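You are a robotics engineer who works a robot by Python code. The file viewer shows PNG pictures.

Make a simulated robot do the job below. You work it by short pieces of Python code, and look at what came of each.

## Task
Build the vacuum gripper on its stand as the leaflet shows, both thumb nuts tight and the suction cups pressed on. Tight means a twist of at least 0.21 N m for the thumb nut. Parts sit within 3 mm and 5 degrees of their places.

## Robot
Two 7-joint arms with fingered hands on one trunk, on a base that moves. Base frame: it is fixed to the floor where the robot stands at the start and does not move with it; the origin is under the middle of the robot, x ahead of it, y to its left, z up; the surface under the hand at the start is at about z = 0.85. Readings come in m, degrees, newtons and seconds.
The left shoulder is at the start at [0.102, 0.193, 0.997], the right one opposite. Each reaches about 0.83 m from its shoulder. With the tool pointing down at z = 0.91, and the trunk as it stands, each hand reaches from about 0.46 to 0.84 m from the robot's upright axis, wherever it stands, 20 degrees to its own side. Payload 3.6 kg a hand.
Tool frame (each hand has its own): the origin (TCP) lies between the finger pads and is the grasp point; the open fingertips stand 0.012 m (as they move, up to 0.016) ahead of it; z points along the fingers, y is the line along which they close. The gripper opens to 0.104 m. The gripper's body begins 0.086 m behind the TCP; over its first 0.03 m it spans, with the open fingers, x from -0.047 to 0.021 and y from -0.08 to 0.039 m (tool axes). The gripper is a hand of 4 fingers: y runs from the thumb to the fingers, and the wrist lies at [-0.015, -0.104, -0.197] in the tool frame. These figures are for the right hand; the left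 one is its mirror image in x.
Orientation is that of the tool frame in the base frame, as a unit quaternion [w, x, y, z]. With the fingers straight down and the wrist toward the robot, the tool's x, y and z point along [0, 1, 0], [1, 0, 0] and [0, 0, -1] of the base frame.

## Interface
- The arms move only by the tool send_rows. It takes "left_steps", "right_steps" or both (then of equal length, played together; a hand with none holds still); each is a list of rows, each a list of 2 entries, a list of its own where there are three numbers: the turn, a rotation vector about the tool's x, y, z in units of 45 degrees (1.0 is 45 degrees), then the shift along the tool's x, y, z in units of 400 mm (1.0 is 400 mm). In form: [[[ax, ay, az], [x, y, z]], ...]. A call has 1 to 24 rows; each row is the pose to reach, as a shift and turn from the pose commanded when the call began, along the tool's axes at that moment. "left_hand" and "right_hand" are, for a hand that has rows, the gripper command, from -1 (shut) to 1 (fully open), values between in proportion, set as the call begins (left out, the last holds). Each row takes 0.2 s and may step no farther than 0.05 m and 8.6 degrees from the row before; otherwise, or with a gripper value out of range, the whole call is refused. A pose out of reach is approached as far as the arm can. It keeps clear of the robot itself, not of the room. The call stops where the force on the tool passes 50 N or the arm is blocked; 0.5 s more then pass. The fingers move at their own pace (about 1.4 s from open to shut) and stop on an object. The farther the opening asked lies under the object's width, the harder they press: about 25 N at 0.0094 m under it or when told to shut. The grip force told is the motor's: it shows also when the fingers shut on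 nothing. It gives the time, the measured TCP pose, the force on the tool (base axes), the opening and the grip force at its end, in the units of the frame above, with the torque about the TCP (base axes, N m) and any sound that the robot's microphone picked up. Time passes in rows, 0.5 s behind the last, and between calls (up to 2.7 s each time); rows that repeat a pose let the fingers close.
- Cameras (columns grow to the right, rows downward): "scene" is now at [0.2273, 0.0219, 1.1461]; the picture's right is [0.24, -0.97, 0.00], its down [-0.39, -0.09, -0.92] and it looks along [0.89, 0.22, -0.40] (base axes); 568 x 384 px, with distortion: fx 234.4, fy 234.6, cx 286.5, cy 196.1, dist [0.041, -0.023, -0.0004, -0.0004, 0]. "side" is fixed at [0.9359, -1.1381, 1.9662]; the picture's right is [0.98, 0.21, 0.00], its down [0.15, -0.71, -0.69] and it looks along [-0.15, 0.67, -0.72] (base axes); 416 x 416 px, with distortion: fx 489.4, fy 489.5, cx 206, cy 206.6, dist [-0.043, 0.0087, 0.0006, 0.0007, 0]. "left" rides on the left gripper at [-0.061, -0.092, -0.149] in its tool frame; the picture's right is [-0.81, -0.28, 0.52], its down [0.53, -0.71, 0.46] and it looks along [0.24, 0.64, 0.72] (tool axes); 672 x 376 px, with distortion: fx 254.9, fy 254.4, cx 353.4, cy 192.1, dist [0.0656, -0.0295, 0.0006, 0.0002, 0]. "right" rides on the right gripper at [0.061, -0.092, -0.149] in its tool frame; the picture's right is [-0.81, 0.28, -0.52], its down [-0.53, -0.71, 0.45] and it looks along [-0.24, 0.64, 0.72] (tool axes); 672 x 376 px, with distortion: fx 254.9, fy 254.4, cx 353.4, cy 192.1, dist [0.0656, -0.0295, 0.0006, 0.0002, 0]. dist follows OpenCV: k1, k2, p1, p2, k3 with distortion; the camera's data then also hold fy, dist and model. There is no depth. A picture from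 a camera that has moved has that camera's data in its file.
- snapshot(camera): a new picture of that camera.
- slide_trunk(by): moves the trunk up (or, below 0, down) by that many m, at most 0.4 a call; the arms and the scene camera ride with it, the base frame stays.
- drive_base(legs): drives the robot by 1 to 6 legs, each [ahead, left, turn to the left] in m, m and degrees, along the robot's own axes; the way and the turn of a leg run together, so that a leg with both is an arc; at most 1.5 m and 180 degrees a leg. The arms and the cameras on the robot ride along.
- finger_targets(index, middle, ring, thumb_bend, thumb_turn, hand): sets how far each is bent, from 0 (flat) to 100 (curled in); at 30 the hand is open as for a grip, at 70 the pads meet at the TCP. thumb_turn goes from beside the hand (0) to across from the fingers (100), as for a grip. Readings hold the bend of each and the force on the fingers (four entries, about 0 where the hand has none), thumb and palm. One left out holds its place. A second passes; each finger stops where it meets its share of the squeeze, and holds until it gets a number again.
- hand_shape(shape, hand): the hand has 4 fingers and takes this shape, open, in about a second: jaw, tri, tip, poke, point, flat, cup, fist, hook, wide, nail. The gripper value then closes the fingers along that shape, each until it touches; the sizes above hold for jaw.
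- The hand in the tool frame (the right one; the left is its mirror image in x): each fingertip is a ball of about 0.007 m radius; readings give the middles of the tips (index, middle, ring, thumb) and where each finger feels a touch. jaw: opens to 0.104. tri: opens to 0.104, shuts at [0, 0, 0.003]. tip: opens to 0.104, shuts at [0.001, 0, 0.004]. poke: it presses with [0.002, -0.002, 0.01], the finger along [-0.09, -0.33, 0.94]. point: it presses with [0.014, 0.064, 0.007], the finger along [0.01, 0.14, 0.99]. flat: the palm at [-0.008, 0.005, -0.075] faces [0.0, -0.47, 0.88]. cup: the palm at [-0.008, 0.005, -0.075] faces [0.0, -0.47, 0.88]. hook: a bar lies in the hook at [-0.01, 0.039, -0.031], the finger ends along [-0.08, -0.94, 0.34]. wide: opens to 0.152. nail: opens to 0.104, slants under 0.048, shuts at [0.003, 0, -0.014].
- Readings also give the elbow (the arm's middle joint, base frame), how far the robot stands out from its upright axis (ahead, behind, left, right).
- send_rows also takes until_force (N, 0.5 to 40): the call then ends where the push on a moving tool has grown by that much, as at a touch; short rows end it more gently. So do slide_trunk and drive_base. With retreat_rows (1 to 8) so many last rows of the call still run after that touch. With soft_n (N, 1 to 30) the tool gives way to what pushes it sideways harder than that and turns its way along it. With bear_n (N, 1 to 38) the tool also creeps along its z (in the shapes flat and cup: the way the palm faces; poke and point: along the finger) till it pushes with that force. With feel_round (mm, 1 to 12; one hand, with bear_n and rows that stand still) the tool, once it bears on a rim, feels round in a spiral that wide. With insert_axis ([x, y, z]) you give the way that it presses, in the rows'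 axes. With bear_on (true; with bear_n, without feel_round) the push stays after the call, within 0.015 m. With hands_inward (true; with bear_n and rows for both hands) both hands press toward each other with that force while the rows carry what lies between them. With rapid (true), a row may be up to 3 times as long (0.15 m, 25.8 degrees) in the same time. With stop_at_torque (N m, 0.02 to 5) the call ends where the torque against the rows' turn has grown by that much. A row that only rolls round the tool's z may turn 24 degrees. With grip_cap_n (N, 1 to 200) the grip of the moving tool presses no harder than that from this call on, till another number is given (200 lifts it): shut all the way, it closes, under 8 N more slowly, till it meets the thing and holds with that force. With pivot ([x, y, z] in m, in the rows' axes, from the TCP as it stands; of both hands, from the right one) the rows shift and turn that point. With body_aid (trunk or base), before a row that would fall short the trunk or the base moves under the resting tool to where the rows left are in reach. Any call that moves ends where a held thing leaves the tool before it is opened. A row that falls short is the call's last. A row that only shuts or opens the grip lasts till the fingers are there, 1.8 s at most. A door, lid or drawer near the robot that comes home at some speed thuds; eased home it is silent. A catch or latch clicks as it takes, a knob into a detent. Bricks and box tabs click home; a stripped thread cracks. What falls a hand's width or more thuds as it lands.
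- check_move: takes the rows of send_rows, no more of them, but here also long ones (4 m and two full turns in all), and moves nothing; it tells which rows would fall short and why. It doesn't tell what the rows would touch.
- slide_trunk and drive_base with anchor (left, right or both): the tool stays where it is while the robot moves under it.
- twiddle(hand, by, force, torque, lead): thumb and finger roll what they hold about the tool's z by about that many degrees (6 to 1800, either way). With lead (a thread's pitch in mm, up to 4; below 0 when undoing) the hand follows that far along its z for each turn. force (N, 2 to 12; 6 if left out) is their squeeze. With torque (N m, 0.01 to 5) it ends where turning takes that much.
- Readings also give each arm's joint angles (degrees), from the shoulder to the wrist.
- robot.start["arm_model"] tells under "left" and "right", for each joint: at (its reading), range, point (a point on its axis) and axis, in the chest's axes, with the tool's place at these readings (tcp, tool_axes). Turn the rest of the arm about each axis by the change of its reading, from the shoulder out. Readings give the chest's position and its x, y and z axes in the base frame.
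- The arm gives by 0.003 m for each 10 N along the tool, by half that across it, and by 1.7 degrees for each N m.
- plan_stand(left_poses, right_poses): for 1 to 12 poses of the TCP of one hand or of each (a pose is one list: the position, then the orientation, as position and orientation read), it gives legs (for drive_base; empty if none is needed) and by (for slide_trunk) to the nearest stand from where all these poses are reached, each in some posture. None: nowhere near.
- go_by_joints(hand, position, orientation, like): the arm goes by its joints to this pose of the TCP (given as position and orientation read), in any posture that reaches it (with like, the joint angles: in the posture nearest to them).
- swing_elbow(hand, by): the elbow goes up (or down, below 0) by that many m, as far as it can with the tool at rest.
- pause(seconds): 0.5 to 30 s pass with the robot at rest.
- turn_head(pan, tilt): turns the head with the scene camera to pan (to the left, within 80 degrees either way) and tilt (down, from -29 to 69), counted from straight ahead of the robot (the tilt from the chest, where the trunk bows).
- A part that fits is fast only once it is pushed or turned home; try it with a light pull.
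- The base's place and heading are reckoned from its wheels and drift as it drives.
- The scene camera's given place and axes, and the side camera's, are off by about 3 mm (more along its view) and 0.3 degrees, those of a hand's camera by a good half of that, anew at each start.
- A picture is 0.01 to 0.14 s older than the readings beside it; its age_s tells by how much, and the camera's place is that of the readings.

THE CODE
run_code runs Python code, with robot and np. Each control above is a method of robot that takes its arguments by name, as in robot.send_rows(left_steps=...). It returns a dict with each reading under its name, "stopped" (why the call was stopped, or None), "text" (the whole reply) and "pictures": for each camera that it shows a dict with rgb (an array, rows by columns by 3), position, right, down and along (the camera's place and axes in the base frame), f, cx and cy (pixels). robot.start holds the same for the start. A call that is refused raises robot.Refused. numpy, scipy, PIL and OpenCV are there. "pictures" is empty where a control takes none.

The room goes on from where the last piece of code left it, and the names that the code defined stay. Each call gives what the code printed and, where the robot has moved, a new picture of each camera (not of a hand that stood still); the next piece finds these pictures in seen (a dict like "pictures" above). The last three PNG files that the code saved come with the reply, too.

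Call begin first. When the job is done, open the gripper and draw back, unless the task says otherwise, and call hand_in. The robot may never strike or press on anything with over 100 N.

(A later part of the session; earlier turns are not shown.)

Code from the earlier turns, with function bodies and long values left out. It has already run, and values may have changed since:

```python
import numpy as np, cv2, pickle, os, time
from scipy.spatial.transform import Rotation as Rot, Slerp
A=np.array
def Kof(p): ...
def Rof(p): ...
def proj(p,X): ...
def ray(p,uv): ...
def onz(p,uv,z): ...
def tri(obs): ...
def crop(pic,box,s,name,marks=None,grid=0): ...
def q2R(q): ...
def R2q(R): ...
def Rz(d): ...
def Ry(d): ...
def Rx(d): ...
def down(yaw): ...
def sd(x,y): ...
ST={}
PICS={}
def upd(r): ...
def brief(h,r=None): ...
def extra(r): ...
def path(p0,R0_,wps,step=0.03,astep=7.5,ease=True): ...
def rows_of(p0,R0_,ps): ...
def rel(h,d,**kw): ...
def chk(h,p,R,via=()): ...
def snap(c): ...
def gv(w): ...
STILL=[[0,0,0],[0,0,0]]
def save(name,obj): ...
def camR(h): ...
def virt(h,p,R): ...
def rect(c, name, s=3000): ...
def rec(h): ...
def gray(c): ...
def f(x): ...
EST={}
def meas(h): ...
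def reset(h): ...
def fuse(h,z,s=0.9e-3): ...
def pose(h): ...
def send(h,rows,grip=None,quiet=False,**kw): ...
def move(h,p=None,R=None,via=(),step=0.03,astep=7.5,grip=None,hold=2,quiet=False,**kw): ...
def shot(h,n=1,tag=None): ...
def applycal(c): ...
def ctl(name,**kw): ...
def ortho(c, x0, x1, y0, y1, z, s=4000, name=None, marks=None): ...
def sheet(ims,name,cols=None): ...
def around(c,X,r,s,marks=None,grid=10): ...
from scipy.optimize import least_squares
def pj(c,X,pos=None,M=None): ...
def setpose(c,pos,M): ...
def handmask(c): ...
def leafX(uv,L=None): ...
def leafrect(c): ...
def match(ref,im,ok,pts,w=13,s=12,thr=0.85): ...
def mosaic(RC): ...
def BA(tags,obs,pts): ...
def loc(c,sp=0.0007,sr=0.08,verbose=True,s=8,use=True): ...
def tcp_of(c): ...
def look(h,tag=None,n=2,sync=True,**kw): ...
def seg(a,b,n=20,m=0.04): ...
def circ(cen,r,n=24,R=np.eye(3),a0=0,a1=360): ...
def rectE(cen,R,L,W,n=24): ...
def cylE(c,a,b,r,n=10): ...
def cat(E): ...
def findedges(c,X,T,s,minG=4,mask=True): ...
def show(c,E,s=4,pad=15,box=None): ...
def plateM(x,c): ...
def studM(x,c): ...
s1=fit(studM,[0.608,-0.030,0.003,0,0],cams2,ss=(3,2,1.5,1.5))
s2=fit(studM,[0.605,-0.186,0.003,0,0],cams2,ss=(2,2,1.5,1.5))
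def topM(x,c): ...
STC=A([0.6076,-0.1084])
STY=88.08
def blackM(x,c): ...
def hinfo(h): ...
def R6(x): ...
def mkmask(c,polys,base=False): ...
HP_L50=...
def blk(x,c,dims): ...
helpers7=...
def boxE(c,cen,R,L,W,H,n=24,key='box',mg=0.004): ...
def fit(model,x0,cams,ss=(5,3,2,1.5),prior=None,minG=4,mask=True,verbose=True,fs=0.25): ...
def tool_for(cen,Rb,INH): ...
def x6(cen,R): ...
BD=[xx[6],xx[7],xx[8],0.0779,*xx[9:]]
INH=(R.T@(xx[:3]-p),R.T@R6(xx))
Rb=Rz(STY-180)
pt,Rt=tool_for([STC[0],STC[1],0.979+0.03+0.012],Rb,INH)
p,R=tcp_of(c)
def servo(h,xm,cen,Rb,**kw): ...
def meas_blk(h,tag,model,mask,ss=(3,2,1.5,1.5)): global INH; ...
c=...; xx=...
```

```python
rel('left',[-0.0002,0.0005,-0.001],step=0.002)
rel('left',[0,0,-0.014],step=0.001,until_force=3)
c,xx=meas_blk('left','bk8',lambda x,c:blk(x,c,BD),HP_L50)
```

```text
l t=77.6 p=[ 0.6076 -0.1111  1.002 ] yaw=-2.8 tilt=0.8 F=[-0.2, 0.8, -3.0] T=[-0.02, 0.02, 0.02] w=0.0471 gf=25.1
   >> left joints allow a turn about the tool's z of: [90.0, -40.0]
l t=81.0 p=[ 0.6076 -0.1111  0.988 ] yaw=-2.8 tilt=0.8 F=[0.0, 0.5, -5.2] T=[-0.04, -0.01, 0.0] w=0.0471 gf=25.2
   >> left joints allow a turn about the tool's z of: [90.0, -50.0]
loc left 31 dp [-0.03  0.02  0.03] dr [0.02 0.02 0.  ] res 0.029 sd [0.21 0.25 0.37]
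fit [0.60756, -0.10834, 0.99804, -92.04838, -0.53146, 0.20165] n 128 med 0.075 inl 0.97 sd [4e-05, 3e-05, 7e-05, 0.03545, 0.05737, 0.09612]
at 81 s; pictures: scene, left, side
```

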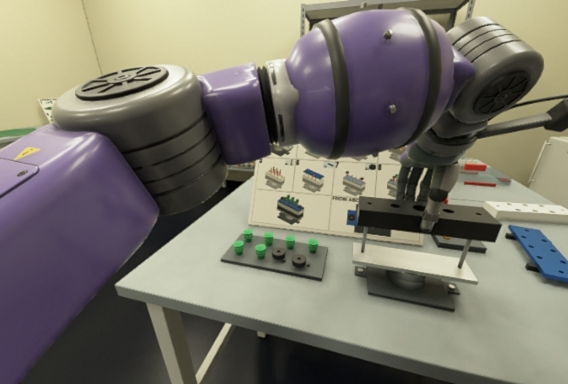

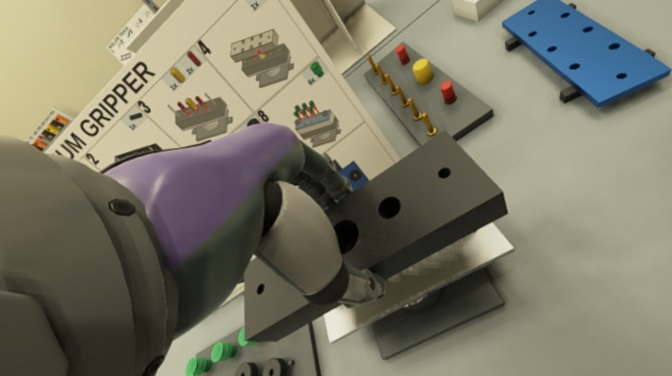

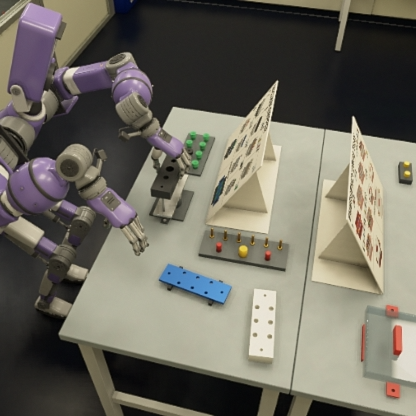

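```python
r=rel('left',[0,0,-0.035],step=0.002,until_force=6)
c,xx=meas_blk('left','bk8',lambda x,c:blk(x,c,BD),HP_L50)
if not r['stopped']:
    r=rel('left',[0,0,-0.030],step=0.002,until_force=6)
    c,xx=meas_blk('left','bk8',lambda x,c:blk(x,c,BD),HP_L50)
if not r['stopped']:
    r=rel('left',[0,0,-0.010],step=0.0006,until_force=6)
    c,xx=meas_blk('left','bk8',lambda x,c:blk(x,c,BD),HP_L50)
print(ST['left_elbow'])
```

```text
l t=85.2 p=[ 0.6076 -0.1106  0.953 ] yaw=-2.8 tilt=0.8 F=[0.3, -0.4, -4.6] T=[-0.01, -0.01, -0.02] w=0.0471 gf=25.4
   >> left joints allow a turn about the tool's z of: [100.0, -50.0]
loc left 40 dp [ 0.28 -0.12 -0.14] dr [ 0.02 -0.   -0.  ] res 0.032 sd [0.18 0.19 0.31]
fit [0.60776, -0.10802, 0.96293, -91.96487, -0.53857, 0.22476] n 110 med 0.083 inl 0.95 sd [4e-05, 4e-05, 8e-05, 0.0355, 0.06309, 0.10923]
l t=88.8 p=[ 0.6079 -0.1104  0.923 ] yaw=-2.8 tilt=0.8 F=[-1.0, 0.2, -3.9] T=[0.0, 0.0, -0.04] w=0.0464 gf=25.3
   >> left joints allow a turn about the tool's z of: [100.0, -50.0]
loc left 38 dp [ 0.21 -0.58  0.31] dr [ 0.03 -0.07 -0.1 ] res 0.029 sd [0.18 0.18 0.25]
fit [0.60791, -0.10838, 0.93332, -91.94856, -0.28153, 0.57211] n 118 med 0.084 inl 0.94 sd [5e-05, 4e-05, 8e-05, 0.03944, 0.06721, 0.09252]
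l t=92.8 p=[ 0.6081 -0.1103  0.9185] yaw=-2.6 tilt=0.1 F=[-0.6, -0.6, -0.6] T=[-0.03, -0.06, 0.05] w=0.0462 gf=24.7 STOP:stopped in row 18 (left hand): the force on the tool changed by as much as was asked; the commanded pose now lies on the row's line, as far along as the tool got
   >> left joints allow a turn about the tool's z of: [100.0, -50.0] | stopped in row 18 (left hand): the force on the tool changed by as much as was asked; the commanded pose now lies on the row's line, as far along as the tool got
loc left 38 dp [ 0.02 -0.37 -1.06] dr [ 0.08  0.05 -0.07] res 0.03 sd [0.19 0.18 0.25]
fit [0.6075, -0.10805, 0.92729, -91.81428, 0.03579, -0.17133] n 118 med 0.083 inl 0.93 sd [5e-05, 5e-05, 8e-05, 0.04329, 0.07153, 0.1027]
[0.3956, 0.1782, 1.1058]
at 93 s; pictures: scene, left, side
```

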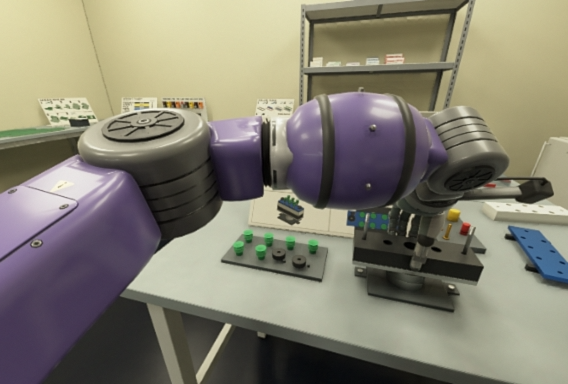

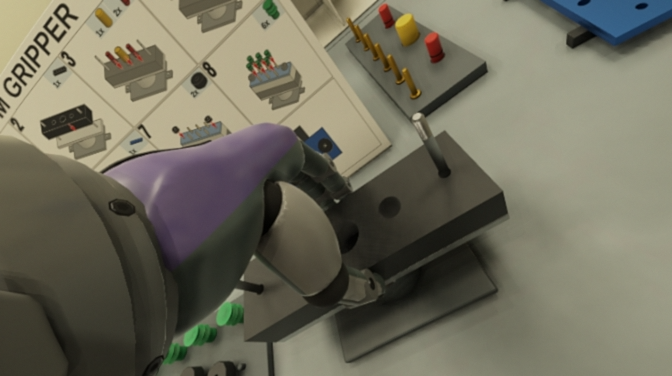

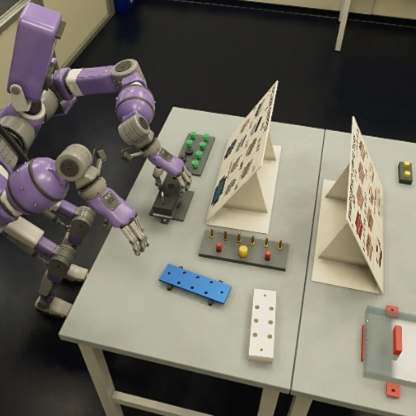

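```python
send('left',[STILL]*6,grip=gv(0.084))
rel('left',[0,0,0.11],step=0.015)
move('left',[0.60,-0.02,1.04],down(0))
c=look('left','bk9')
xx=fit(lambda x,c:blk(x,c,BD),[*STC,0.927,STY,0,0],[c],ss=(3,2,1.5,1.5),minG=2); XBK=xx
show(c,blk(xx,c,BD),4).save('a.png')
move('left',[0.56,0.25,1.06],down(10))
def PQ(p,yaw,t=0): return [*map(float,p),*R2q(Rz(yaw)@Ry(t)@down(0))]
for name,ps in [('far',[PQ([0.925,-0.268,0.88],0),PQ([0.955,-0.223,0.89],0)]),('far+stand',[PQ([0.955,-0.223,0.89],0),PQ([0.955,-0.223,0.96],0),PQ([0.59,-0.108,1.0],0),PQ([0.59,-0.108,0.95],0)]),('white+stand',[PQ([0.94,-0.48,0.87],0),PQ([0.94,-0.48,0.95],0),PQ([0.607,-0.108,1.02],0),PQ([0.607,-0.108,0.94],0)])]:
    r=robot.plan_stand(right_poses=ps); print(name,r['text'])
print(ST['stands out'],ST['chest position'],ST['trunk travel left (down, up)'])
```

```text
l t=95.2 p=[ 0.6076 -0.1102  0.9174] yaw=-2.6 tilt=0.2 F=[0.0, 0.0, -0.3] T=[-0.02, -0.02, 0.0] w=0.0837 gf=0.0
   >> left joints allow a turn about the tool's z of: [100.0, -50.0]
l t=97.3 p=[ 0.6079 -0.1099  1.0269] yaw=-2.6 tilt=0.2 F=[0.1, -0.2, -1.1] T=[-0.01, -0.02, 0.04] w=0.0837 gf=0.0
   >> left joints allow a turn about the tool's z of: [80.0, -40.0]
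l t=98.7 p=[ 0.6004 -0.0201  1.0401] yaw=-0.4 tilt=0.3 F=[0.1, -0.4, 0.5] T=[0.01, -0.01, 0.0] w=0.0838 gf=0.1
   >> left joints allow a turn about the tool's z of: [100.0, -70.0]
loc left 56 dp [ 0.24 -0.37 -0.01] dr [-0.14 -0.04  0.03] res 0.026 sd [0.18 0.3  0.26]
fit [0.60768, -0.10806, 0.92727, 88.17481, -0.03146, -0.2941] n 181 med 0.084 inl 0.97 sd [5e-05, 5e-05, 0.00012, 0.04105, 0.10956, 0.12871]
l t=101.2 p=[0.5597 0.2496 1.0611] yaw=10.6 tilt=0.4 F=[-0.7, 0.3, -0.2] T=[0.01, -0.02, -0.01] w=0.0838 gf=0.0
   >> left joints allow a turn about the tool's z of: [110.0, -60.0]
far legs: [[0.3, 0.0, 0.0]]
by: 0.0
far+stand legs: [[0.225, -0.225, 0.0], [0.0, 0.0, 30.0]]
by: 0.0
white+stand legs: [[0.3, -0.225, 0.0]]
by: 0.1
[0.651, 0.291, 0.499, 0.525] [0.0796, 0.0005, 1.038] [-0.25, 0.286]
at 101 s; pictures: scene, left, side, a.png
```

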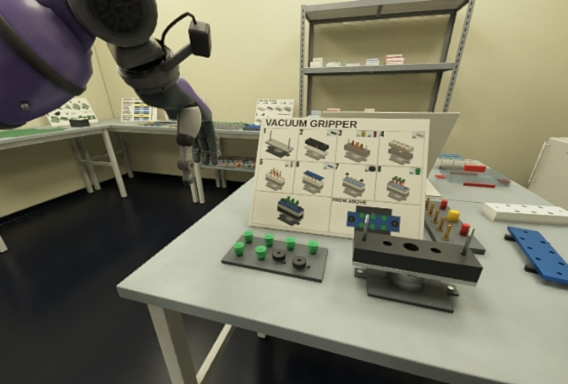

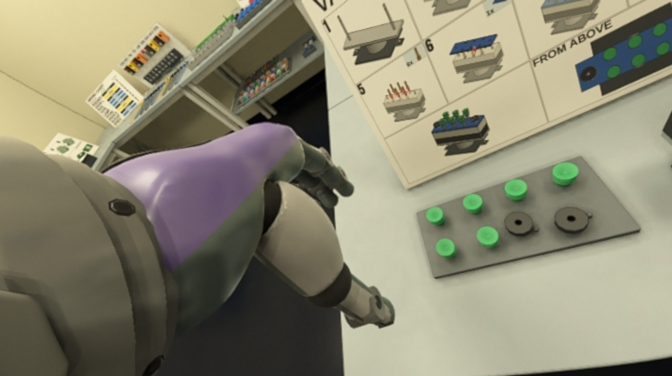

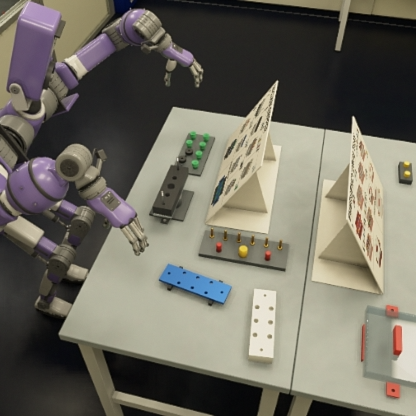

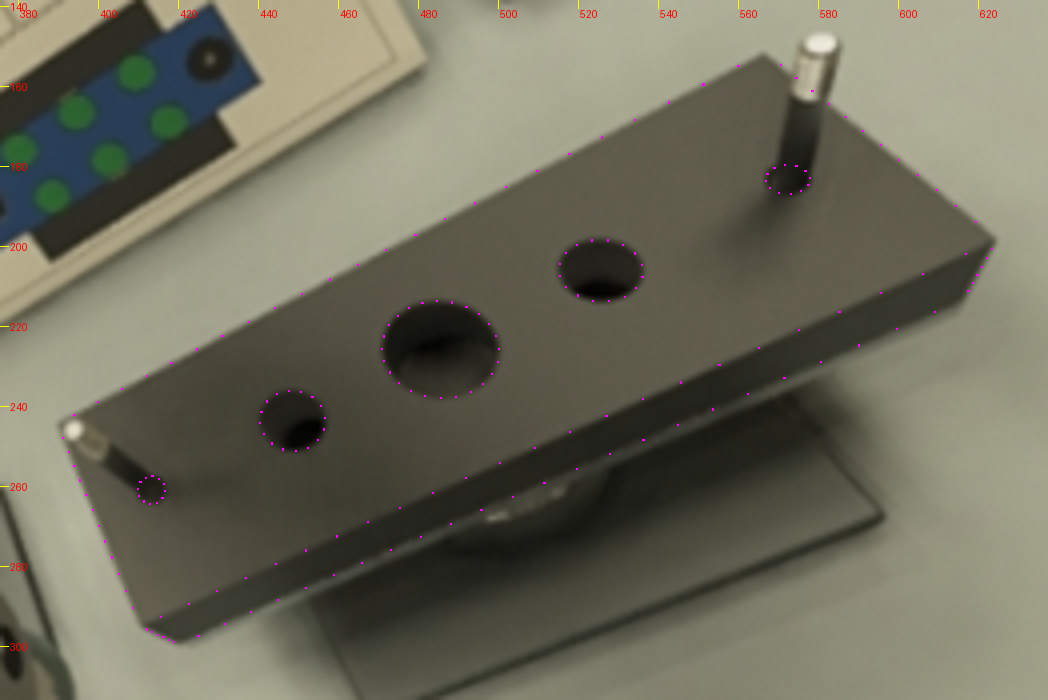

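```python
helpers8 = r'''
AM=robot.start['arm_model']
def _rot(a,t):
    K=A([[0,-a[2],a[1]],[a[2],0,-a[0]],[-a[1],a[0],0]]); return np.eye(3)+np.sin(t)*K+(1-np.cos(t))*K@K
_AX={h:A(AM[h]['axis'])/np.linalg.norm(AM[h]['axis'],axis=1,keepdims=True) for h in AM}
def fk(h,q):
    m=AM[h];R=np.eye(3);t=np.zeros(3);pts=[];axs=[]
    for i in range(7):
        a=_AX[h][i];p=A(m['point'][i]);pts.append(R@p+t);axs.append(R@a)
        Ri=_rot(a,np.radians(q[i]-m['at'][i])); t=R@(p-Ri@p)+t;R=R@Ri
    return R@A(m['tcp'])+t,R@A(m['tool_axes']).T,A(pts),A(axs)
def ik(h,p,R,q0,mg=4,it=60):
    rg=A(AM[h]['range']);lo,hi=rg[:,0]+mg,rg[:,1]-mg;q=np.clip(A(q0,float),lo,hi)
    for k in range(it):
        pp,RR,pts,axs=fk(h,q); e=np.r_[p-pp,0.2*Rot.from_matrix(R@RR.T).as_rotvec()]
        if np.linalg.norm(e)<3e-4: break
        J=np.r_[np.cross(axs,pp-pts).T,0.2*axs.T]
        for _ in range(3):
            dq=np.degrees(J.T@np.linalg.solve(J@J.T+1e-4*np.eye(6),e))
            bad=((q<=lo+1e-6)&(dq<0))|((q>=hi-1e-6)&(dq>0))
            if not bad.any(): break
            J[:,bad]=0
        q=np.clip(q+dq*min(1,20/max(np.abs(dq).max(),1e-9)),lo,hi)
    return q,np.linalg.norm(e)
'''
open('helpers8.py','w').write(helpers8); exec(helpers8)
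cp,cR=A(ST['chest position']),A(ST['chest axes']).T
print(cp,cR,np.degrees(np.arcsin(cR[0,2])),ST['right_joint angles'],ST['left_joint angles'])
for h in('left','right'):
    p,R,pts,_=fk(h,ST[h+'_joint angles']); print(cp+cR@p,pose(h)[0],cp+cR@pts[3],ST[h+'_elbow'])
TR=[(cp.copy(),np.degrees(np.arcsin(cR[0,2])))]
r=ctl('slide_trunk',by=0.08); cp,cR=A(ST['chest position']),A(ST['chest axes']).T; TR.append((cp.copy(),np.degrees(np.arcsin(cR[0,2])))); print(TR); reset('left');reset('right');brief('left');brief('right'); print(ST['stands out'],ST['right_joint angles'],ST['left_joint angles'])
```

```text
[0.0796 0.0005 1.038 ] [[ 0.8028  0.      0.5963]
 [ 0.0001  1.     -0.0002]
 [-0.5963  0.0002  0.8028]] 36.60536173803338 [150.1, 64.5, -80.6, 83.7, -106.5, 92.2, -145.1] [152.6, 54.4, -80.4, 100.3, 79.5, -96.4, 53.3]
[0.559  0.2504 1.0624] [0.5597 0.2496 1.0611] [0.2778 0.43   1.1204] [0.2776, 0.4266, 1.117]
[ 0.5804 -0.4191  1.0504] [ 0.5799 -0.4198  1.0504] [ 0.2408 -0.4613  1.0943] [0.2428, -0.4619, 1.0943]
[(array([0.0796, 0.0005, 1.038 ]), np.float64(36.60536173803338)), (array([ 0.0644, -0.    ,  1.1107]), np.float64(32.670025018417846))]
l t=102.7 p=[0.5587 0.2492 1.1398] yaw=10.6 tilt=0.3 F=[-0.5, 0.0, 0.1] T=[0.0, 0.0, -0.03] w=0.0838 gf=0.0
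r t=102.7 p=[ 0.581  -0.4196  1.13  ] yaw=-20.1 tilt=0.3 F=[0.6, -0.4, -0.2] T=[-0.02, 0.02, 0.02] w=0.1038 gf=0.2
[0.651, 0.278, 0.471, 0.518] [132.3, 59.3, -59.2, 79.5, -116.0, 98.8, -149.4] [123.6, 43.4, -43.5, 96.6, 60.0, -114.8, 44.3]
at 103 s; pictures: scene, right, left, side
```

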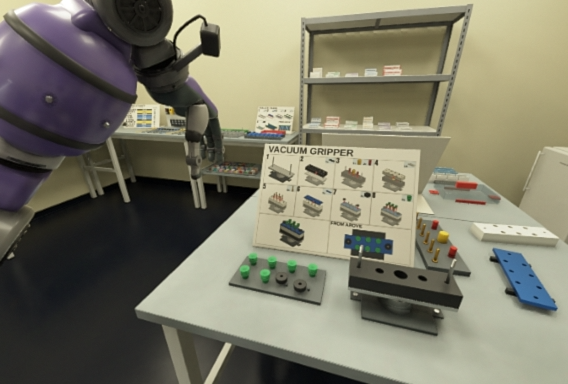

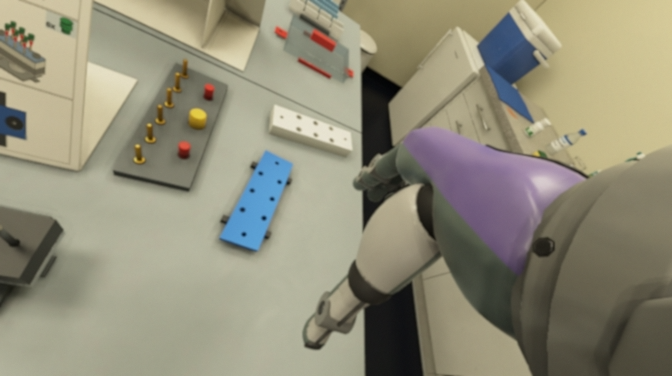

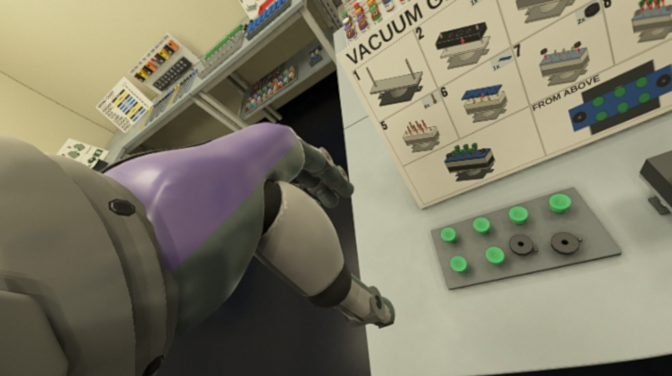

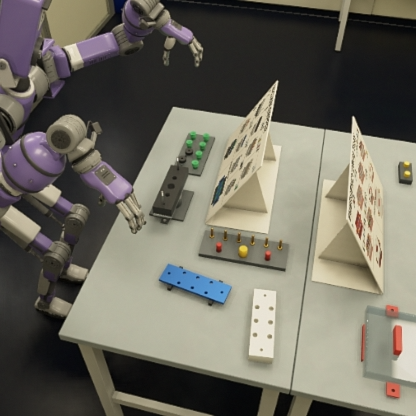

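```python
def chest(z): 
    return A([0.0796-(z-1.038)*0.21,0,z]),Ry(36.6-(z-1.038)*54)
def reach(h,base,zc,p,R,q0,mg=5):
    cp,cR=chest(zc); B=Rz(base[2]); o=A([base[0],base[1],0])+B@cp; M=B@cR
    q,e=ik(h,M.T@(A(p)-o),M.T@R,q0,mg); return q,e,o+fk(h,q)[2]@M.T
qA=[132,59,-59,79,-116,99,-149]; qB=[132,59,-59,79,64,-99,31]
sets={'t1':([0.753,-0.222,0.885],15),'t6':([0.955,-0.222,0.885],35),'t6up':([0.955,-0.222,0.95],35),'red2':([0.925,-0.268,0.875],25),'st_lo':([0.59,-0.148,0.935],0),'st_hi':([0.59,-0.148,1.03],0),'st_l':([0.625,-0.068,0.935],30),'st_l_hi':([0.59,-0.068,1.03],30),'white':([0.94,-0.48,0.868],4),'whiteup':([0.94,-0.48,0.93],4),'blue':([0.742,-0.394,0.865],79),'blue2':([0.742,-0.394,0.865],-101)}
t0=time.time()
for zc in(1.04,1.11,1.18):
  for base in[(0.2,-0.1,0),(0.25,-0.1,0),(0.25,-0.2,0),(0.2,-0.1,15),(0.25,-0.2,15),(0.25,-0.25,30),(0.2,-0.2,30),(0.25,-0.1,-15),(0.25,0.0,-20)]:
    s=''
    for k,(p,y) in sets.items():
        a=reach('right',base,zc,p,down(y),qA)[1]<1e-3; b=reach('right',base,zc,p,down(y),qB)[1]<1e-3
        s+=f" {k}:{'A' if a else '-'}{'B' if b else '-'}"
    print(zc,base,s)
print(time.time()-t0)
D=snap('side')
for uv in[(95,212),(70,235)]:
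    d=ray(D,uv); print([ (D['position']+d*(y-D['position'][1])/d[1]).round(2) for y in(-0.12,0.12)])
print(onz(D,(88,275),0.03),onz(D,(72,305),0.03))
```

```text
1.04 (0.2, -0.1, 0)  t1:AB t6:-B t6up:-B red2:-B st_lo:-- st_hi:AB st_l:AB st_l_hi:AB white:-B whiteup:-B blue:-B blue2:AB
1.04 (0.25, -0.1, 0)  t1:AB t6:-B t6up:-B red2:AB st_lo:-- st_hi:AB st_l:AB st_l_hi:AB white:-B whiteup:-B blue:-B blue2:AB
1.04 (0.25, -0.2, 0)  t1:AB t6:-B t6up:-B red2:AB st_lo:AB st_hi:AB st_l:AB st_l_hi:AB white:AB whiteup:AB blue:-B blue2:AB
1.04 (0.2, -0.1, 15)  t1:AB t6:-B t6up:-B red2:-B st_lo:-- st_hi:AB st_l:-- st_l_hi:AB white:-B whiteup:-B blue:AB blue2:--
1.04 (0.25, -0.2, 15)  t1:AB t6:AB t6up:AB red2:AB st_lo:-- st_hi:AB st_l:AB st_l_hi:AB white:AB whiteup:AB blue:-B blue2:A-
1.04 (0.25, -0.25, 30)  t1:-- t6:AB t6up:AB red2:AB st_lo:-- st_hi:-- st_l:AB st_l_hi:AB white:AB whiteup:AB blue:-B blue2:--
1.04 (0.2, -0.2, 30)  t1:AB t6:-B t6up:-B red2:AB st_lo:-- st_hi:-- st_l:AB st_l_hi:AB white:AB whiteup:AB blue:AB blue2:--
1.04 (0.25, -0.1, -15)  t1:AB t6:-B t6up:-B red2:-B st_lo:AB st_hi:AB st_l:AB st_l_hi:AB white:-B whiteup:-B blue:-B blue2:AB
1.04 (0.25, 0.0, -20)  t1:AB t6:-- t6up:-- red2:-B st_lo:-- st_hi:AB st_l:AB st_l_hi:AB white:-- whiteup:-- blue:-B blue2:AB
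1.11 (0.2, -0.1, 0)  t1:AB t6:-B t6up:-B red2:-B st_lo:-- st_hi:AB st_l:AB st_l_hi:AB white:-B whiteup:-B blue:-B blue2:AB
1.11 (0.25, -0.1, 0)  t1:AB t6:-B t6up:-B red2:AB st_lo:-- st_hi:-- st_l:AB st_l_hi:AB white:-B whiteup:-B blue:-B blue2:AB
1.11 (0.25, -0.2, 0)  t1:AB t6:-B t6up:-B red2:AB st_lo:AB st_hi:AB st_l:AB st_l_hi:AB white:AB whiteup:AB blue:-B blue2:AB
1.11 (0.2, -0.1, 15)  t1:AB t6:-B t6up:-B red2:-B st_lo:-- st_hi:-- st_l:-- st_l_hi:-- white:-B whiteup:-B blue:AB blue2:AB
1.11 (0.25, -0.2, 15)  t1:AB t6:AB t6up:AB red2:AB st_lo:-- st_hi:-- st_l:AB st_l_hi:AB white:AB whiteup:AB blue:AB blue2:A-
1.11 (0.25, -0.25, 30)  t1:AB t6:AB t6up:AB red2:AB st_lo:-- st_hi:-- st_l:AB st_l_hi:AB white:AB whiteup:AB blue:AB blue2:A-
1.11 (0.2, -0.2, 30)  t1:AB t6:-B t6up:-B red2:AB st_lo:-- st_hi:-- st_l:-- st_l_hi:AB white:AB whiteup:AB blue:AB blue2:AB
1.11 (0.25, -0.1, -15)  t1:AB t6:-B t6up:-B red2:-B st_lo:-- st_hi:AB st_l:AB st_l_hi:AB white:-B whiteup:-B blue:-B blue2:AB
1.11 (0.25, 0.0, -20)  t1:AB t6:-- t6up:-- red2:-B st_lo:-- st_hi:-- st_l:AB st_l_hi:AB white:-- whiteup:-- blue:-B blue2:AB
1.18 (0.2, -0.1, 0)  t1:AB t6:-- t6up:-- red2:-B st_lo:-- st_hi:-- st_l:AB st_l_hi:AB white:-- whiteup:-- blue:-B blue2:AB
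1.18 (0.25, -0.1, 0)  t1:AB t6:-B t6up:-B red2:AB st_lo:-- st_hi:-- st_l:AB st_l_hi:-- white:-B whiteup:-B blue:-B blue2:AB
1.18 (0.25, -0.2, 0)  t1:AB t6:-B t6up:-B red2:AB st_lo:AB st_hi:AB st_l:AB st_l_hi:AB white:AB whiteup:AB blue:-B blue2:AB
1.18 (0.2, -0.1, 15)  t1:AB t6:-B t6up:-B red2:-B st_lo:-- st_hi:-- st_l:AB st_l_hi:-- white:-B whiteup:-B blue:AB blue2:AB
1.18 (0.25, -0.2, 15)  t1:AB t6:AB t6up:AB red2:AB st_lo:-- st_hi:-- st_l:AB st_l_hi:AB white:AB whiteup:AB blue:AB blue2:A-
1.18 (0.25, -0.25, 30)  t1:AB t6:AB t6up:AB red2:AB st_lo:-- st_hi:-- st_l:AB st_l_hi:AB white:AB whiteup:AB blue:AB blue2:A-
1.18 (0.2, -0.2, 30)  t1:AB t6:-B t6up:-B red2:AB st_lo:-- st_hi:-- st_l:AB st_l_hi:-- white:AB whiteup:AB blue:AB blue2:AB
1.18 (0.25, -0.1, -15)  t1:AB t6:-- t6up:-- red2:-B st_lo:-- st_hi:AB st_l:AB st_l_hi:AB white:-- whiteup:-- blue:-B blue2:AB
1.18 (0.25, 0.0, -20)  t1:AB t6:-- t6up:-- red2:-- st_lo:-- st_hi:-- st_l:AB st_l_hi:AB white:-- whiteup:-- blue:-B blue2:AB
20.189910411834717
[array([ 0.33, -0.12,  0.76]), array([0.19, 0.12, 0.48])]
[array([ 0.21, -0.12,  0.61]), array([0.04, 0.12, 0.29])]
[0.0821 0.0994 0.03  ] [ 0.0727 -0.0757  0.03  ]
at 103 s; pictures: none, as the robot has not moved
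```

```python
helpers9 = r'''
TW=[np.eye(3),np.zeros(3)]   # world = TW0 @ odom + TW1
RAW={}
def _conv():
    ST.update(RAW)
    for h in('left','right'):
        ST[h+'_position']=(TW[0]@A(RAW[h+'_position'])+TW[1]).tolist()
        ST[h+'_orientation']=R2q(TW[0]@q2R(RAW[h+'_orientation']))
        ST[h+'_elbow']=(TW[0]@A(RAW[h+'_elbow'])+TW[1]).round(3).tolist()
def upd(r):
    RAW.update({k:v for k,v in r.items() if k not in('pictures',)}); _conv(); return r
def snap(c):
    p=dict(robot.snapshot(camera=c)['pictures'][c]); setpose(p,TW[0]@p['position']+TW[1],TW[0]@Rof(p)); PICS[c]=p; return p
def gbj(h,p,R,like):
    r=ctl('go_by_joints',hand=h,position=(TW[0].T@(A(p)-TW[1])).tolist(),orientation=R2q(TW[0].T@R),like=[float(v) for v in like]); reset(h); brief(h); print(ST[h+'_joint angles'],ST[h+'_elbow']); return r
def shiftW(dR,about,dt):
    TW[0]=dR@TW[0]; TW[1]=dR@(TW[1]-about)+about+dt
    for h in EST: EST[h]=dR@(EST[h]-about)+about+dt
    _conv()
def reloc(h,s=22):
    # planar correction of the odometry from one picture of the leaflet
    c=shot(h,2); p0,M0=c['position'].copy(),Rof(c)
    loc(c,sp=0.01,sr=1.0,s=s); 
    if 'loc' not in c: return c
    loc(c,sp=0.01,sr=1.0,verbose=False)
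    yaw=np.degrees(Rot.from_matrix(Rof(c)@M0.T).as_rotvec()); dt=c['position']-p0
    print('reloc dt',1000*dt,'rot',yaw); dt[2]=0
    shiftW(Rz(yaw[2]),p0,dt); return c
def drive(legs,**kw):
    r=ctl('drive_base',legs=legs,**kw); reset('left');reset('right'); print('base',ST['robot x, y, heading'],'chest',ST['chest position']); return r
def trunk(by,**kw):
    r=ctl('slide_trunk',by=by,**kw); reset('left');reset('right'); print('chest',ST['chest position']); return r
def chk(h,p,R,via=()):
    p0,R0_=pose(h)
    r=robot.check_move(**{h+'_steps':rows_of(p0,R0_,[(A(a,float),b) for a,b in list(via)+[(p,R)]])})
    t=r['text'].split('\n')[0]; print(t); return t.startswith('every')
'''
open('helpers9.py','w').write(helpers9); exec(helpers9)
ctl('pause',seconds=0.5)
move('left',[0.43,0.36,1.14],down(15))
p,R=pose('right')
gbj('right',[0.55,-0.40,1.15],down(-10),qB)
```

```text
l t=105.0 p=[0.4303 0.3604 1.1408] yaw=14.7 tilt=0.3 F=[-0.1, 0.7, -0.4] T=[-0.01, -0.01, 0.01] w=0.0838 gf=0.0
   >> left joints allow a turn about the tool's z of: [100.0, -30.0]
r t=110.9 p=[ 0.5495 -0.4002  1.1506] yaw=-10.0 tilt=0.1 F=[-0.5, 0.2, 0.5] T=[-0.04, 0.0, 0.0] w=0.1039 gf=0.0
[144.2, 64.2, -71.7, 84.2, 77.3, -95.9, 26.1] [0.228, -0.46, 1.164]
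at 111 s; pictures: scene, right, left, side
```

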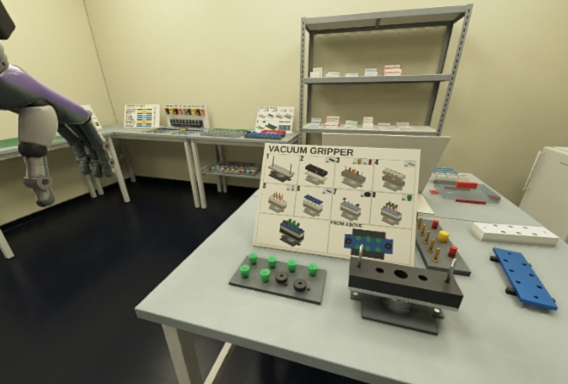

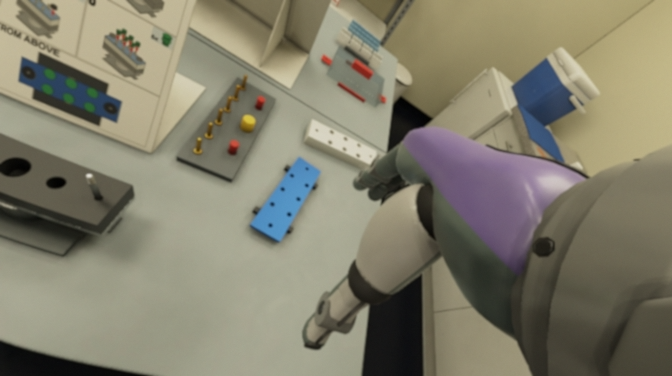

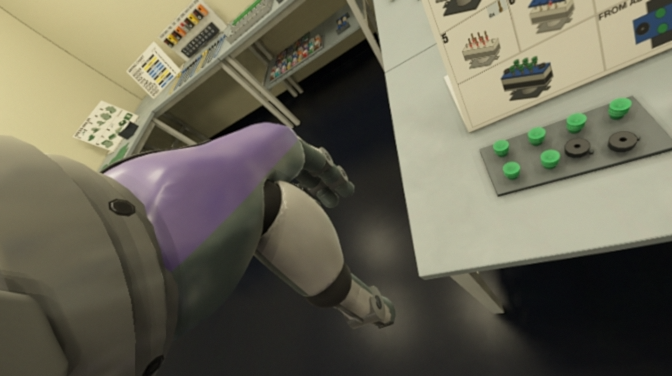

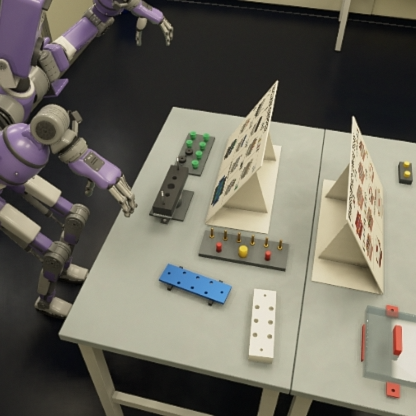

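```python
drive([[0,-0.2,0],[0.2,0,0]])
ctl('turn_head',pan=10,tilt=40)
ctl('pause',seconds=0.5)
c=reloc('scene'); 
c=reloc('left')
print(TW); brief('left');brief('right');print(ST['stands out'])
```

```text
base [0.2005, -0.2011, 0.1] chest [0.2652, -0.2031, 1.1088]
loc scene 130 dp [ 2.56 -0.5  -3.12] dr [ 0.16  0.17 -0.14] res 0.031 sd [0.28 0.26 0.32]
reloc dt [ 2.5683 -0.5018 -3.1235] rot [ 0.1562  0.1664 -0.1356]
loc left 118 dp [-4.89  0.6  -1.11] dr [ 0.07 -0.1   0.13] res 0.031 sd [0.18 0.16 0.14]
reloc dt [-4.8935  0.6015 -1.1164] rot [ 0.0652 -0.0975  0.1333]
[array([[ 1.,  0.,  0.],
       [-0.,  1.,  0.],
       [ 0.,  0.,  1.]]), array([-0.0017, -0.0003,  0.    ])]
l t=116.5 p=[0.6293 0.1589 1.1426] yaw=15.1 tilt=0.3 F=[0.9, -0.1, 0.2] T=[-0.02, 0.01, 0.01] w=0.0838 gf=0.0
r t=116.5 p=[ 0.75   -0.6017  1.1487] yaw=-9.8 tilt=0.2 F=[0.8, 0.8, -0.3] T=[0.01, -0.01, -0.01] w=0.1039 gf=0.0
[0.625, 0.278, 0.56, 0.527]
at 116 s; pictures: scene, right, left, side
```

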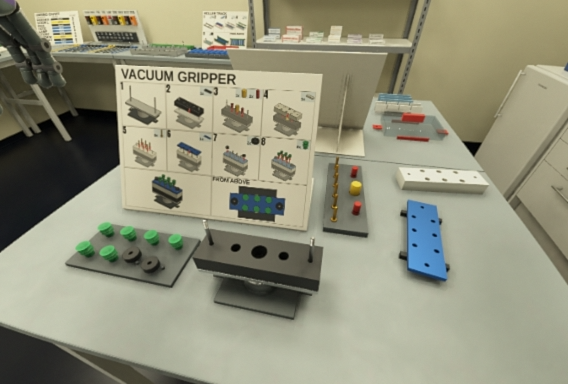

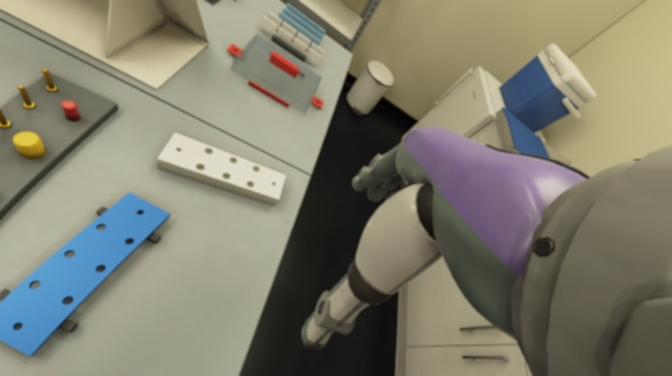

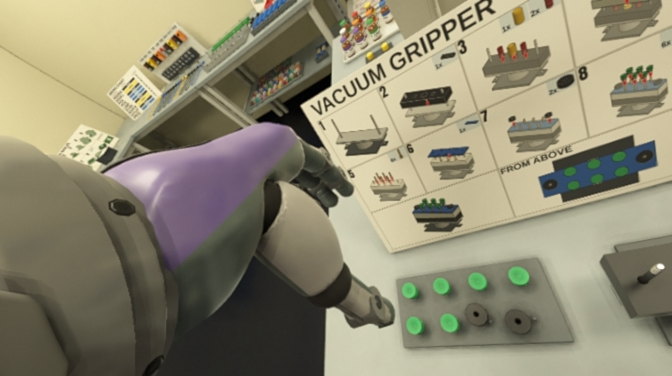

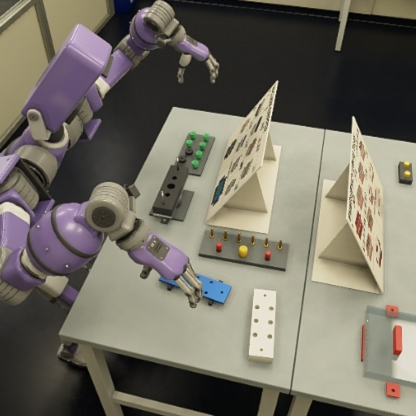

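```python
move('right',[0.76,-0.36,1.03],down(10),via=[([0.75,-0.45,1.08],down(0))])
ims=[]
for shp in('tri','tip'):
    ctl('hand_shape',shape=shp,hand='right')
    for w in(0.03,0.008):
        send('right',[STILL]*7,grip=gv(w),quiet=True); print(shp,ST['right_grip_width']); hinfo('right')
        c=shot('right');p,R=c['tcp']; ims.append(crop(c,(260,120,480,340),3,None,marks=pj(c,p+A(ST['right_fingertips'])@R.T)))
        s=shot('scene'); ims.append(around(s,p+[0,0,0.04],55,6))
sheet(ims,'a.png',4)
for k,(p,y) in sets.items():
    print(k,end=' '); chk('right',p,down(y))
```

```text
r t=119.1 p=[ 0.7599 -0.36    1.031 ] yaw=9.8 tilt=0.1 F=[-0.6, 0.0, -0.4] T=[0.02, -0.02, -0.01] w=0.1039 gf=0.1
   >> right joints allow a turn about the tool's z of: [140.0, -120.0]
tri 0.0295
  tips [[0.0087, 0.0227, 0.0041], [-0.0088, 0.0212, 0.0037], [-0.0242, -0.0065, -0.055], [-0.0002, -0.0225, 0.0035]] ff [0.0, 0.0, 0.1, 0.1, 0.1, 0.0] bend [59.0, 59.0, 95.0, 59.0, 100.0]
tri 0.007
  tips [[0.0091, 0.0105, 0.0043], [-0.0087, 0.0117, 0.0041], [-0.0242, -0.0065, -0.055], [-0.0003, -0.0117, 0.0033]] ff [0.0, 0.0, 0.0, 0.1, 0.0, 0.0] bend [67.0, 67.0, 95.0, 68.0, 100.0]
tip 0.0286
  tips [[-0.0005, 0.022, 0.004], [-0.0089, -0.0044, -0.0472], [-0.0247, -0.0073, -0.0561], [-0.0001, -0.0231, 0.0035]] ff [0.0, 0.1, 0.1, 0.0, 0.0, 0.1] bend [58.0, 93.0, 95.0, 58.0, 100.0]
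tip 0.0082
  tips [[0.0014, 0.0095, 0.004], [-0.0089, -0.0044, -0.0472], [-0.0247, -0.007, -0.0553], [-0.0003, -0.0128, 0.0026]] ff [0.1, 0.0, 0.1, 0.0, 0.0, 0.0] bend [67.0, 93.0, 95.0, 67.0, 100.0]
t1 every row is in reach
t6 every row is in reach
t6up right hand would fall short: row 1 (row 1: the arm is stretched; short by 0.004 m and 0.0 degrees; the last pose is in reach with the trunk moved by -0.05 m; with body_aid the robot looks for a place from which the rows are in reach)
red2 every row is in reach
st_lo every row is in reach
st_hi every row is in reach
st_l every row is in reach
st_l_hi every row is in reach
white every row is in reach
whiteup every row is in reach
blue every row is in reach
blue2 every row is in reach
at 131 s; pictures: scene, right, side
```

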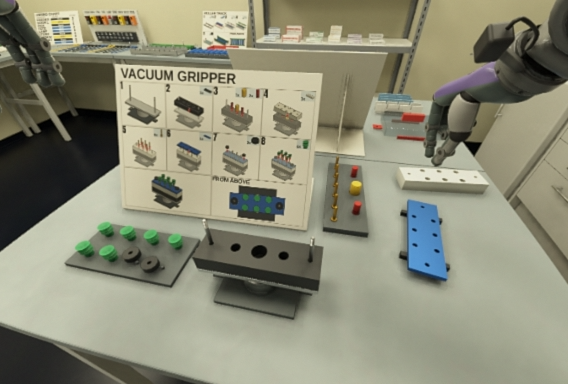

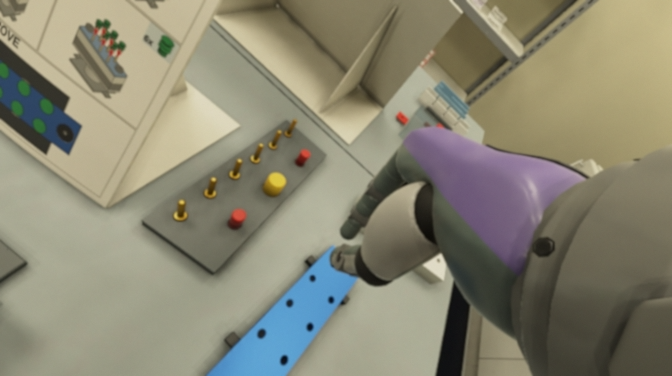

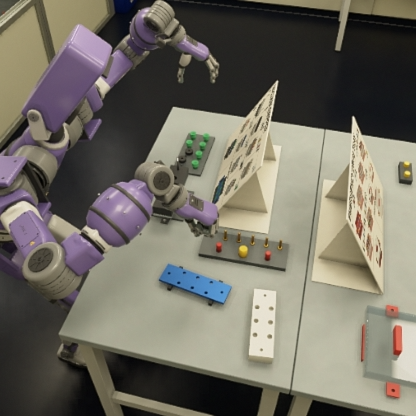

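View /workdir/runs/start0/a.png

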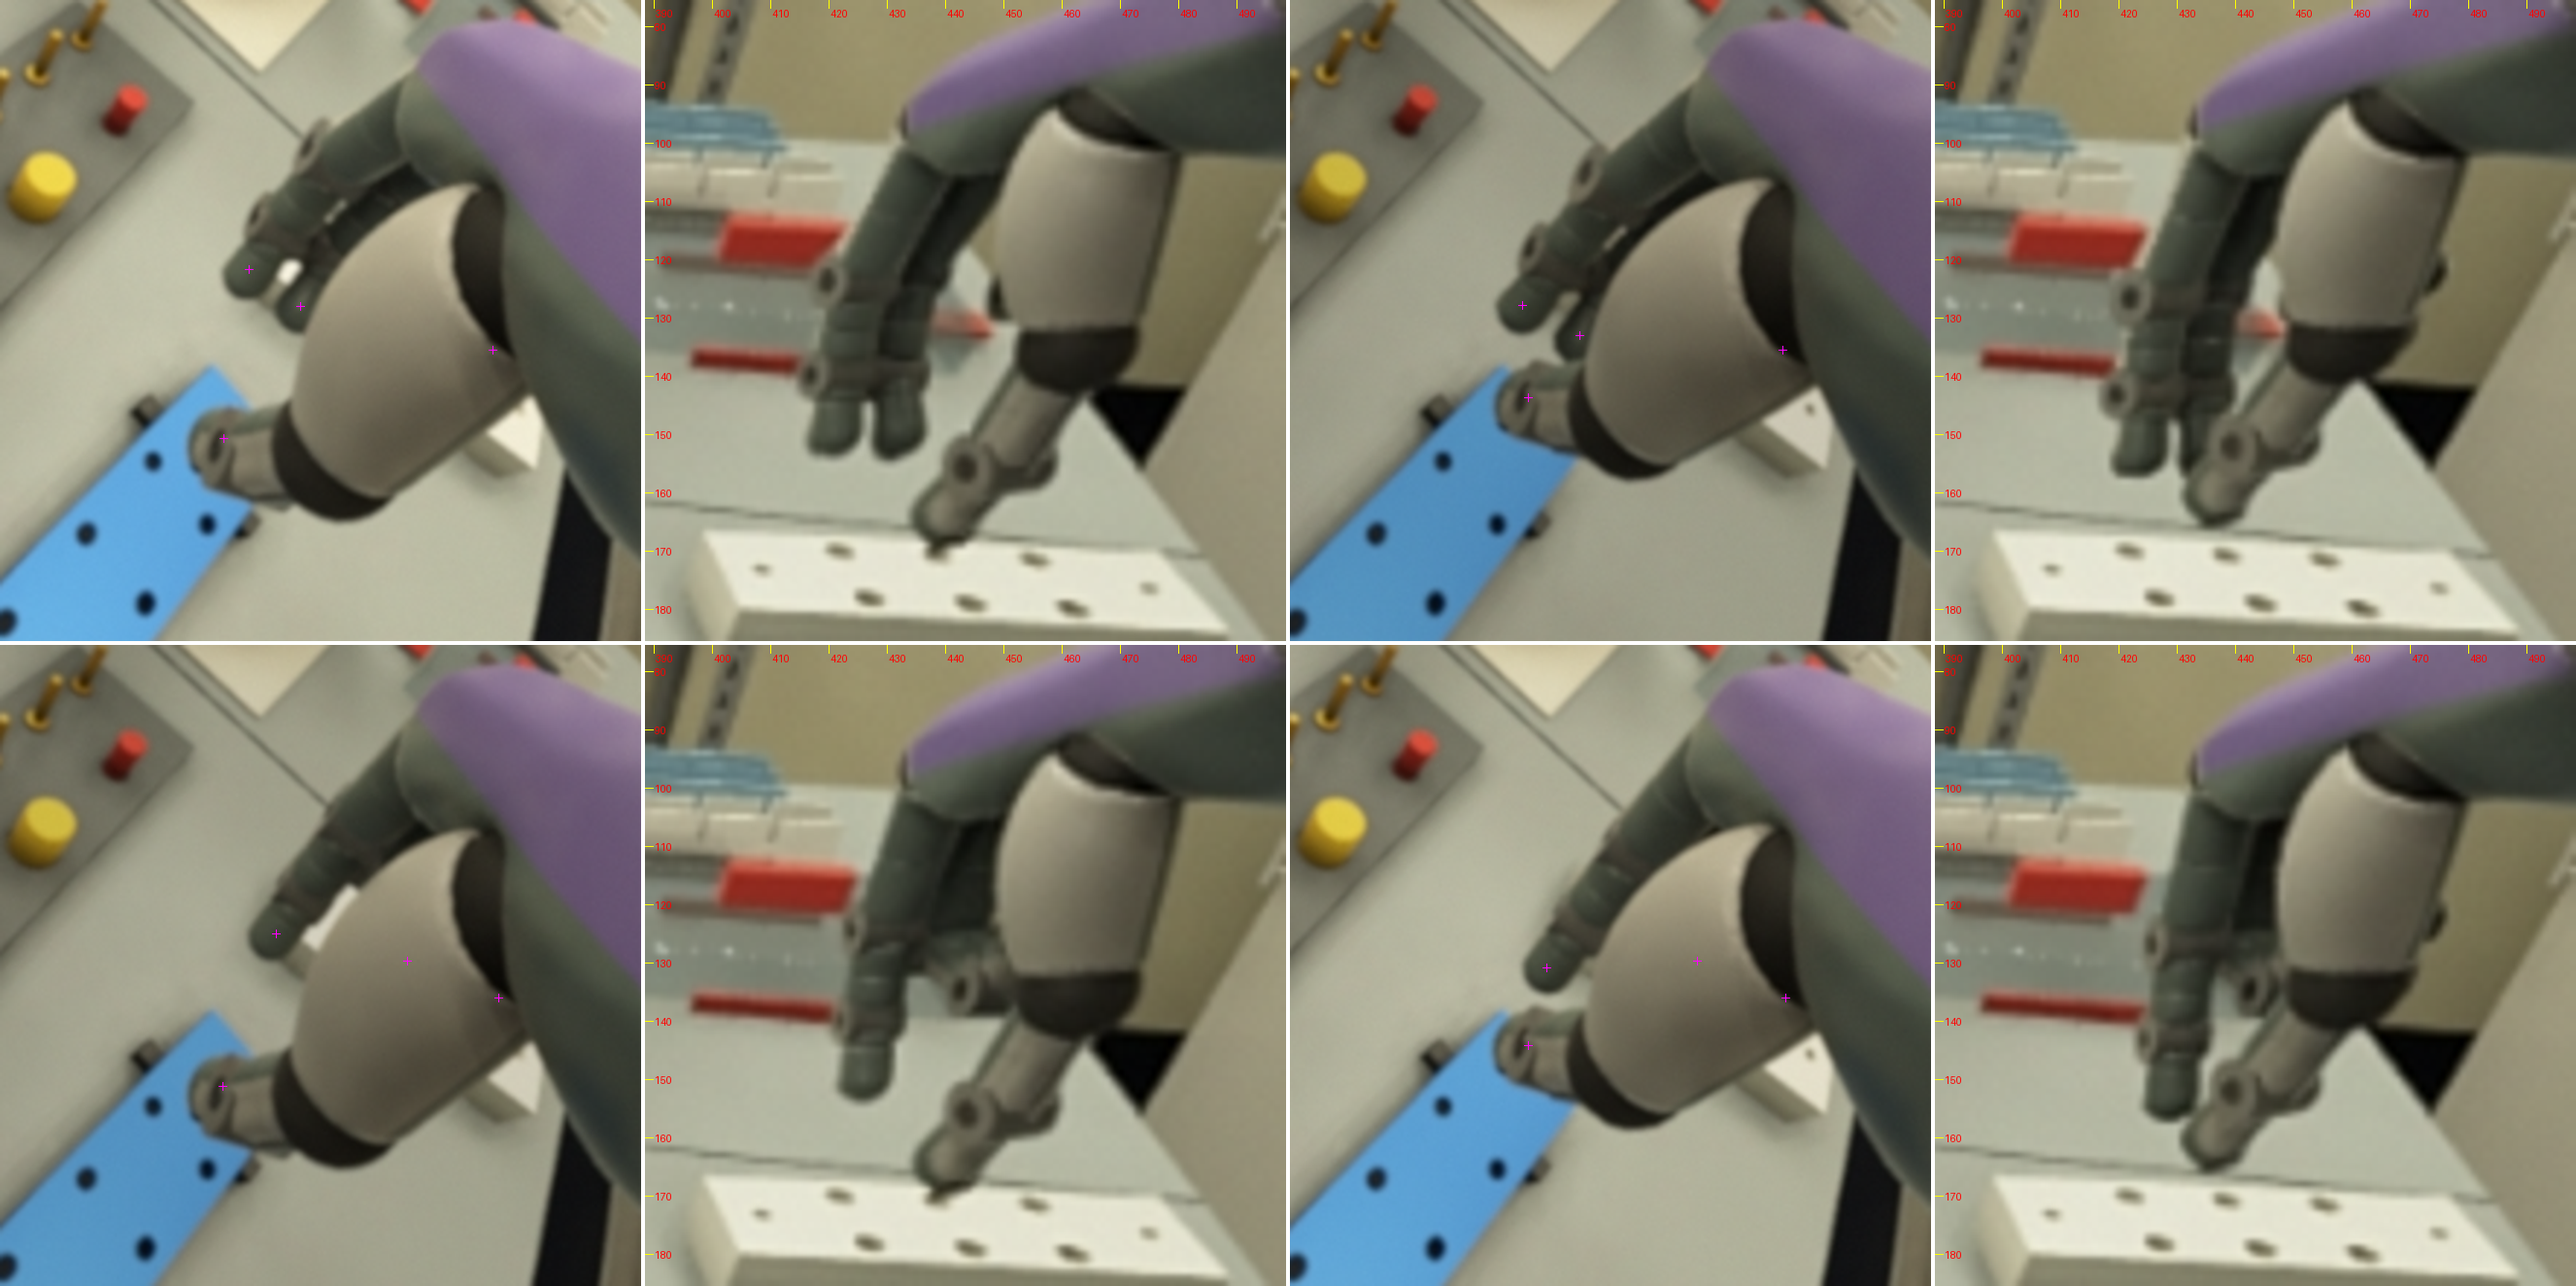

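```python
ctl('hand_shape',shape='tri',hand='right'); send('right',[STILL]*7,grip=gv(0.03),quiet=True)
ims=[]
for i,(p,y,t) in enumerate([([0.74,-0.27,0.96],0,0),([0.80,-0.31,0.93],10,0),([0.86,-0.32,0.93],35,0),([0.92,-0.30,0.93],50,0),([0.80,-0.28,0.94],30,-20)]):
    R=Rz(y)@Ry(t)@down(0)
    if not chk('right',p,R): continue
    r=move('right',p,R)
    if r['stopped']:break
    c=look('right',f'tr{i}'); ims.append(crop(c,(60,60,460,376),2,None,grid=20))
sheet(ims,'a.png',2)
```

```text
every row is in reach
r t=136.3 p=[ 0.7397 -0.2701  0.9605] yaw=0.5 tilt=0.5 F=[0.2, 0.1, -0.1] T=[0.02, -0.01, -0.03] w=0.0294 gf=0.1
   >> right joints allow a turn about the tool's z of: [140.0, -200.0]
loc right 16 dp [ 0.48  1.8  -0.19] dr [ 0.08 -0.04 -0.08] res 0.049 sd [0.26 0.13 0.15]
every row is in reach
r t=137.4 p=[ 0.8    -0.3102  0.9301] yaw=9.7 tilt=0.5 F=[1.0, -0.1, -0.1] T=[-0.01, -0.01, 0.02] w=0.0294 gf=0.2
   >> right joints allow a turn about the tool's z of: [130.0, -120.0]
loc: only 2
every row is in reach
r t=138.9 p=[ 0.8599 -0.3204  0.9295] yaw=35.2 tilt=0.5 F=[-0.2, -0.4, 0.5] T=[0.02, -0.04, -0.01] w=0.0294 gf=0.1
   >> right joints allow a turn about the tool's z of: [130.0, -50.0]
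loc: only 3
every row is in reach
r t=140.1 p=[ 0.9197 -0.3003  0.9297] yaw=49.9 tilt=0.3 F=[0.1, -0.7, -0.2] T=[-0.03, 0.02, 0.03] w=0.0294 gf=0.0
   >> right joints allow a turn about the tool's z of: [110.0, -10.0]
loc: only 2
every row is in reach
r t=141.7 p=[ 0.7997 -0.2801  0.9398] yaw=30.2 tilt=20.2 F=[0.9, -0.6, -0.1] T=[-0.01, 0.04, -0.01] w=0.0294 gf=0.1
   >> right joints allow a turn about the tool's z of: [140.0, -190.0]
loc right 23 dp [-0.61  1.61 -0.56] dr [ 0.02 -0.14  0.02] res 0.042 sd [0.19 0.11 0.17]
at 142 s; pictures: scene, right, side, a.png
```

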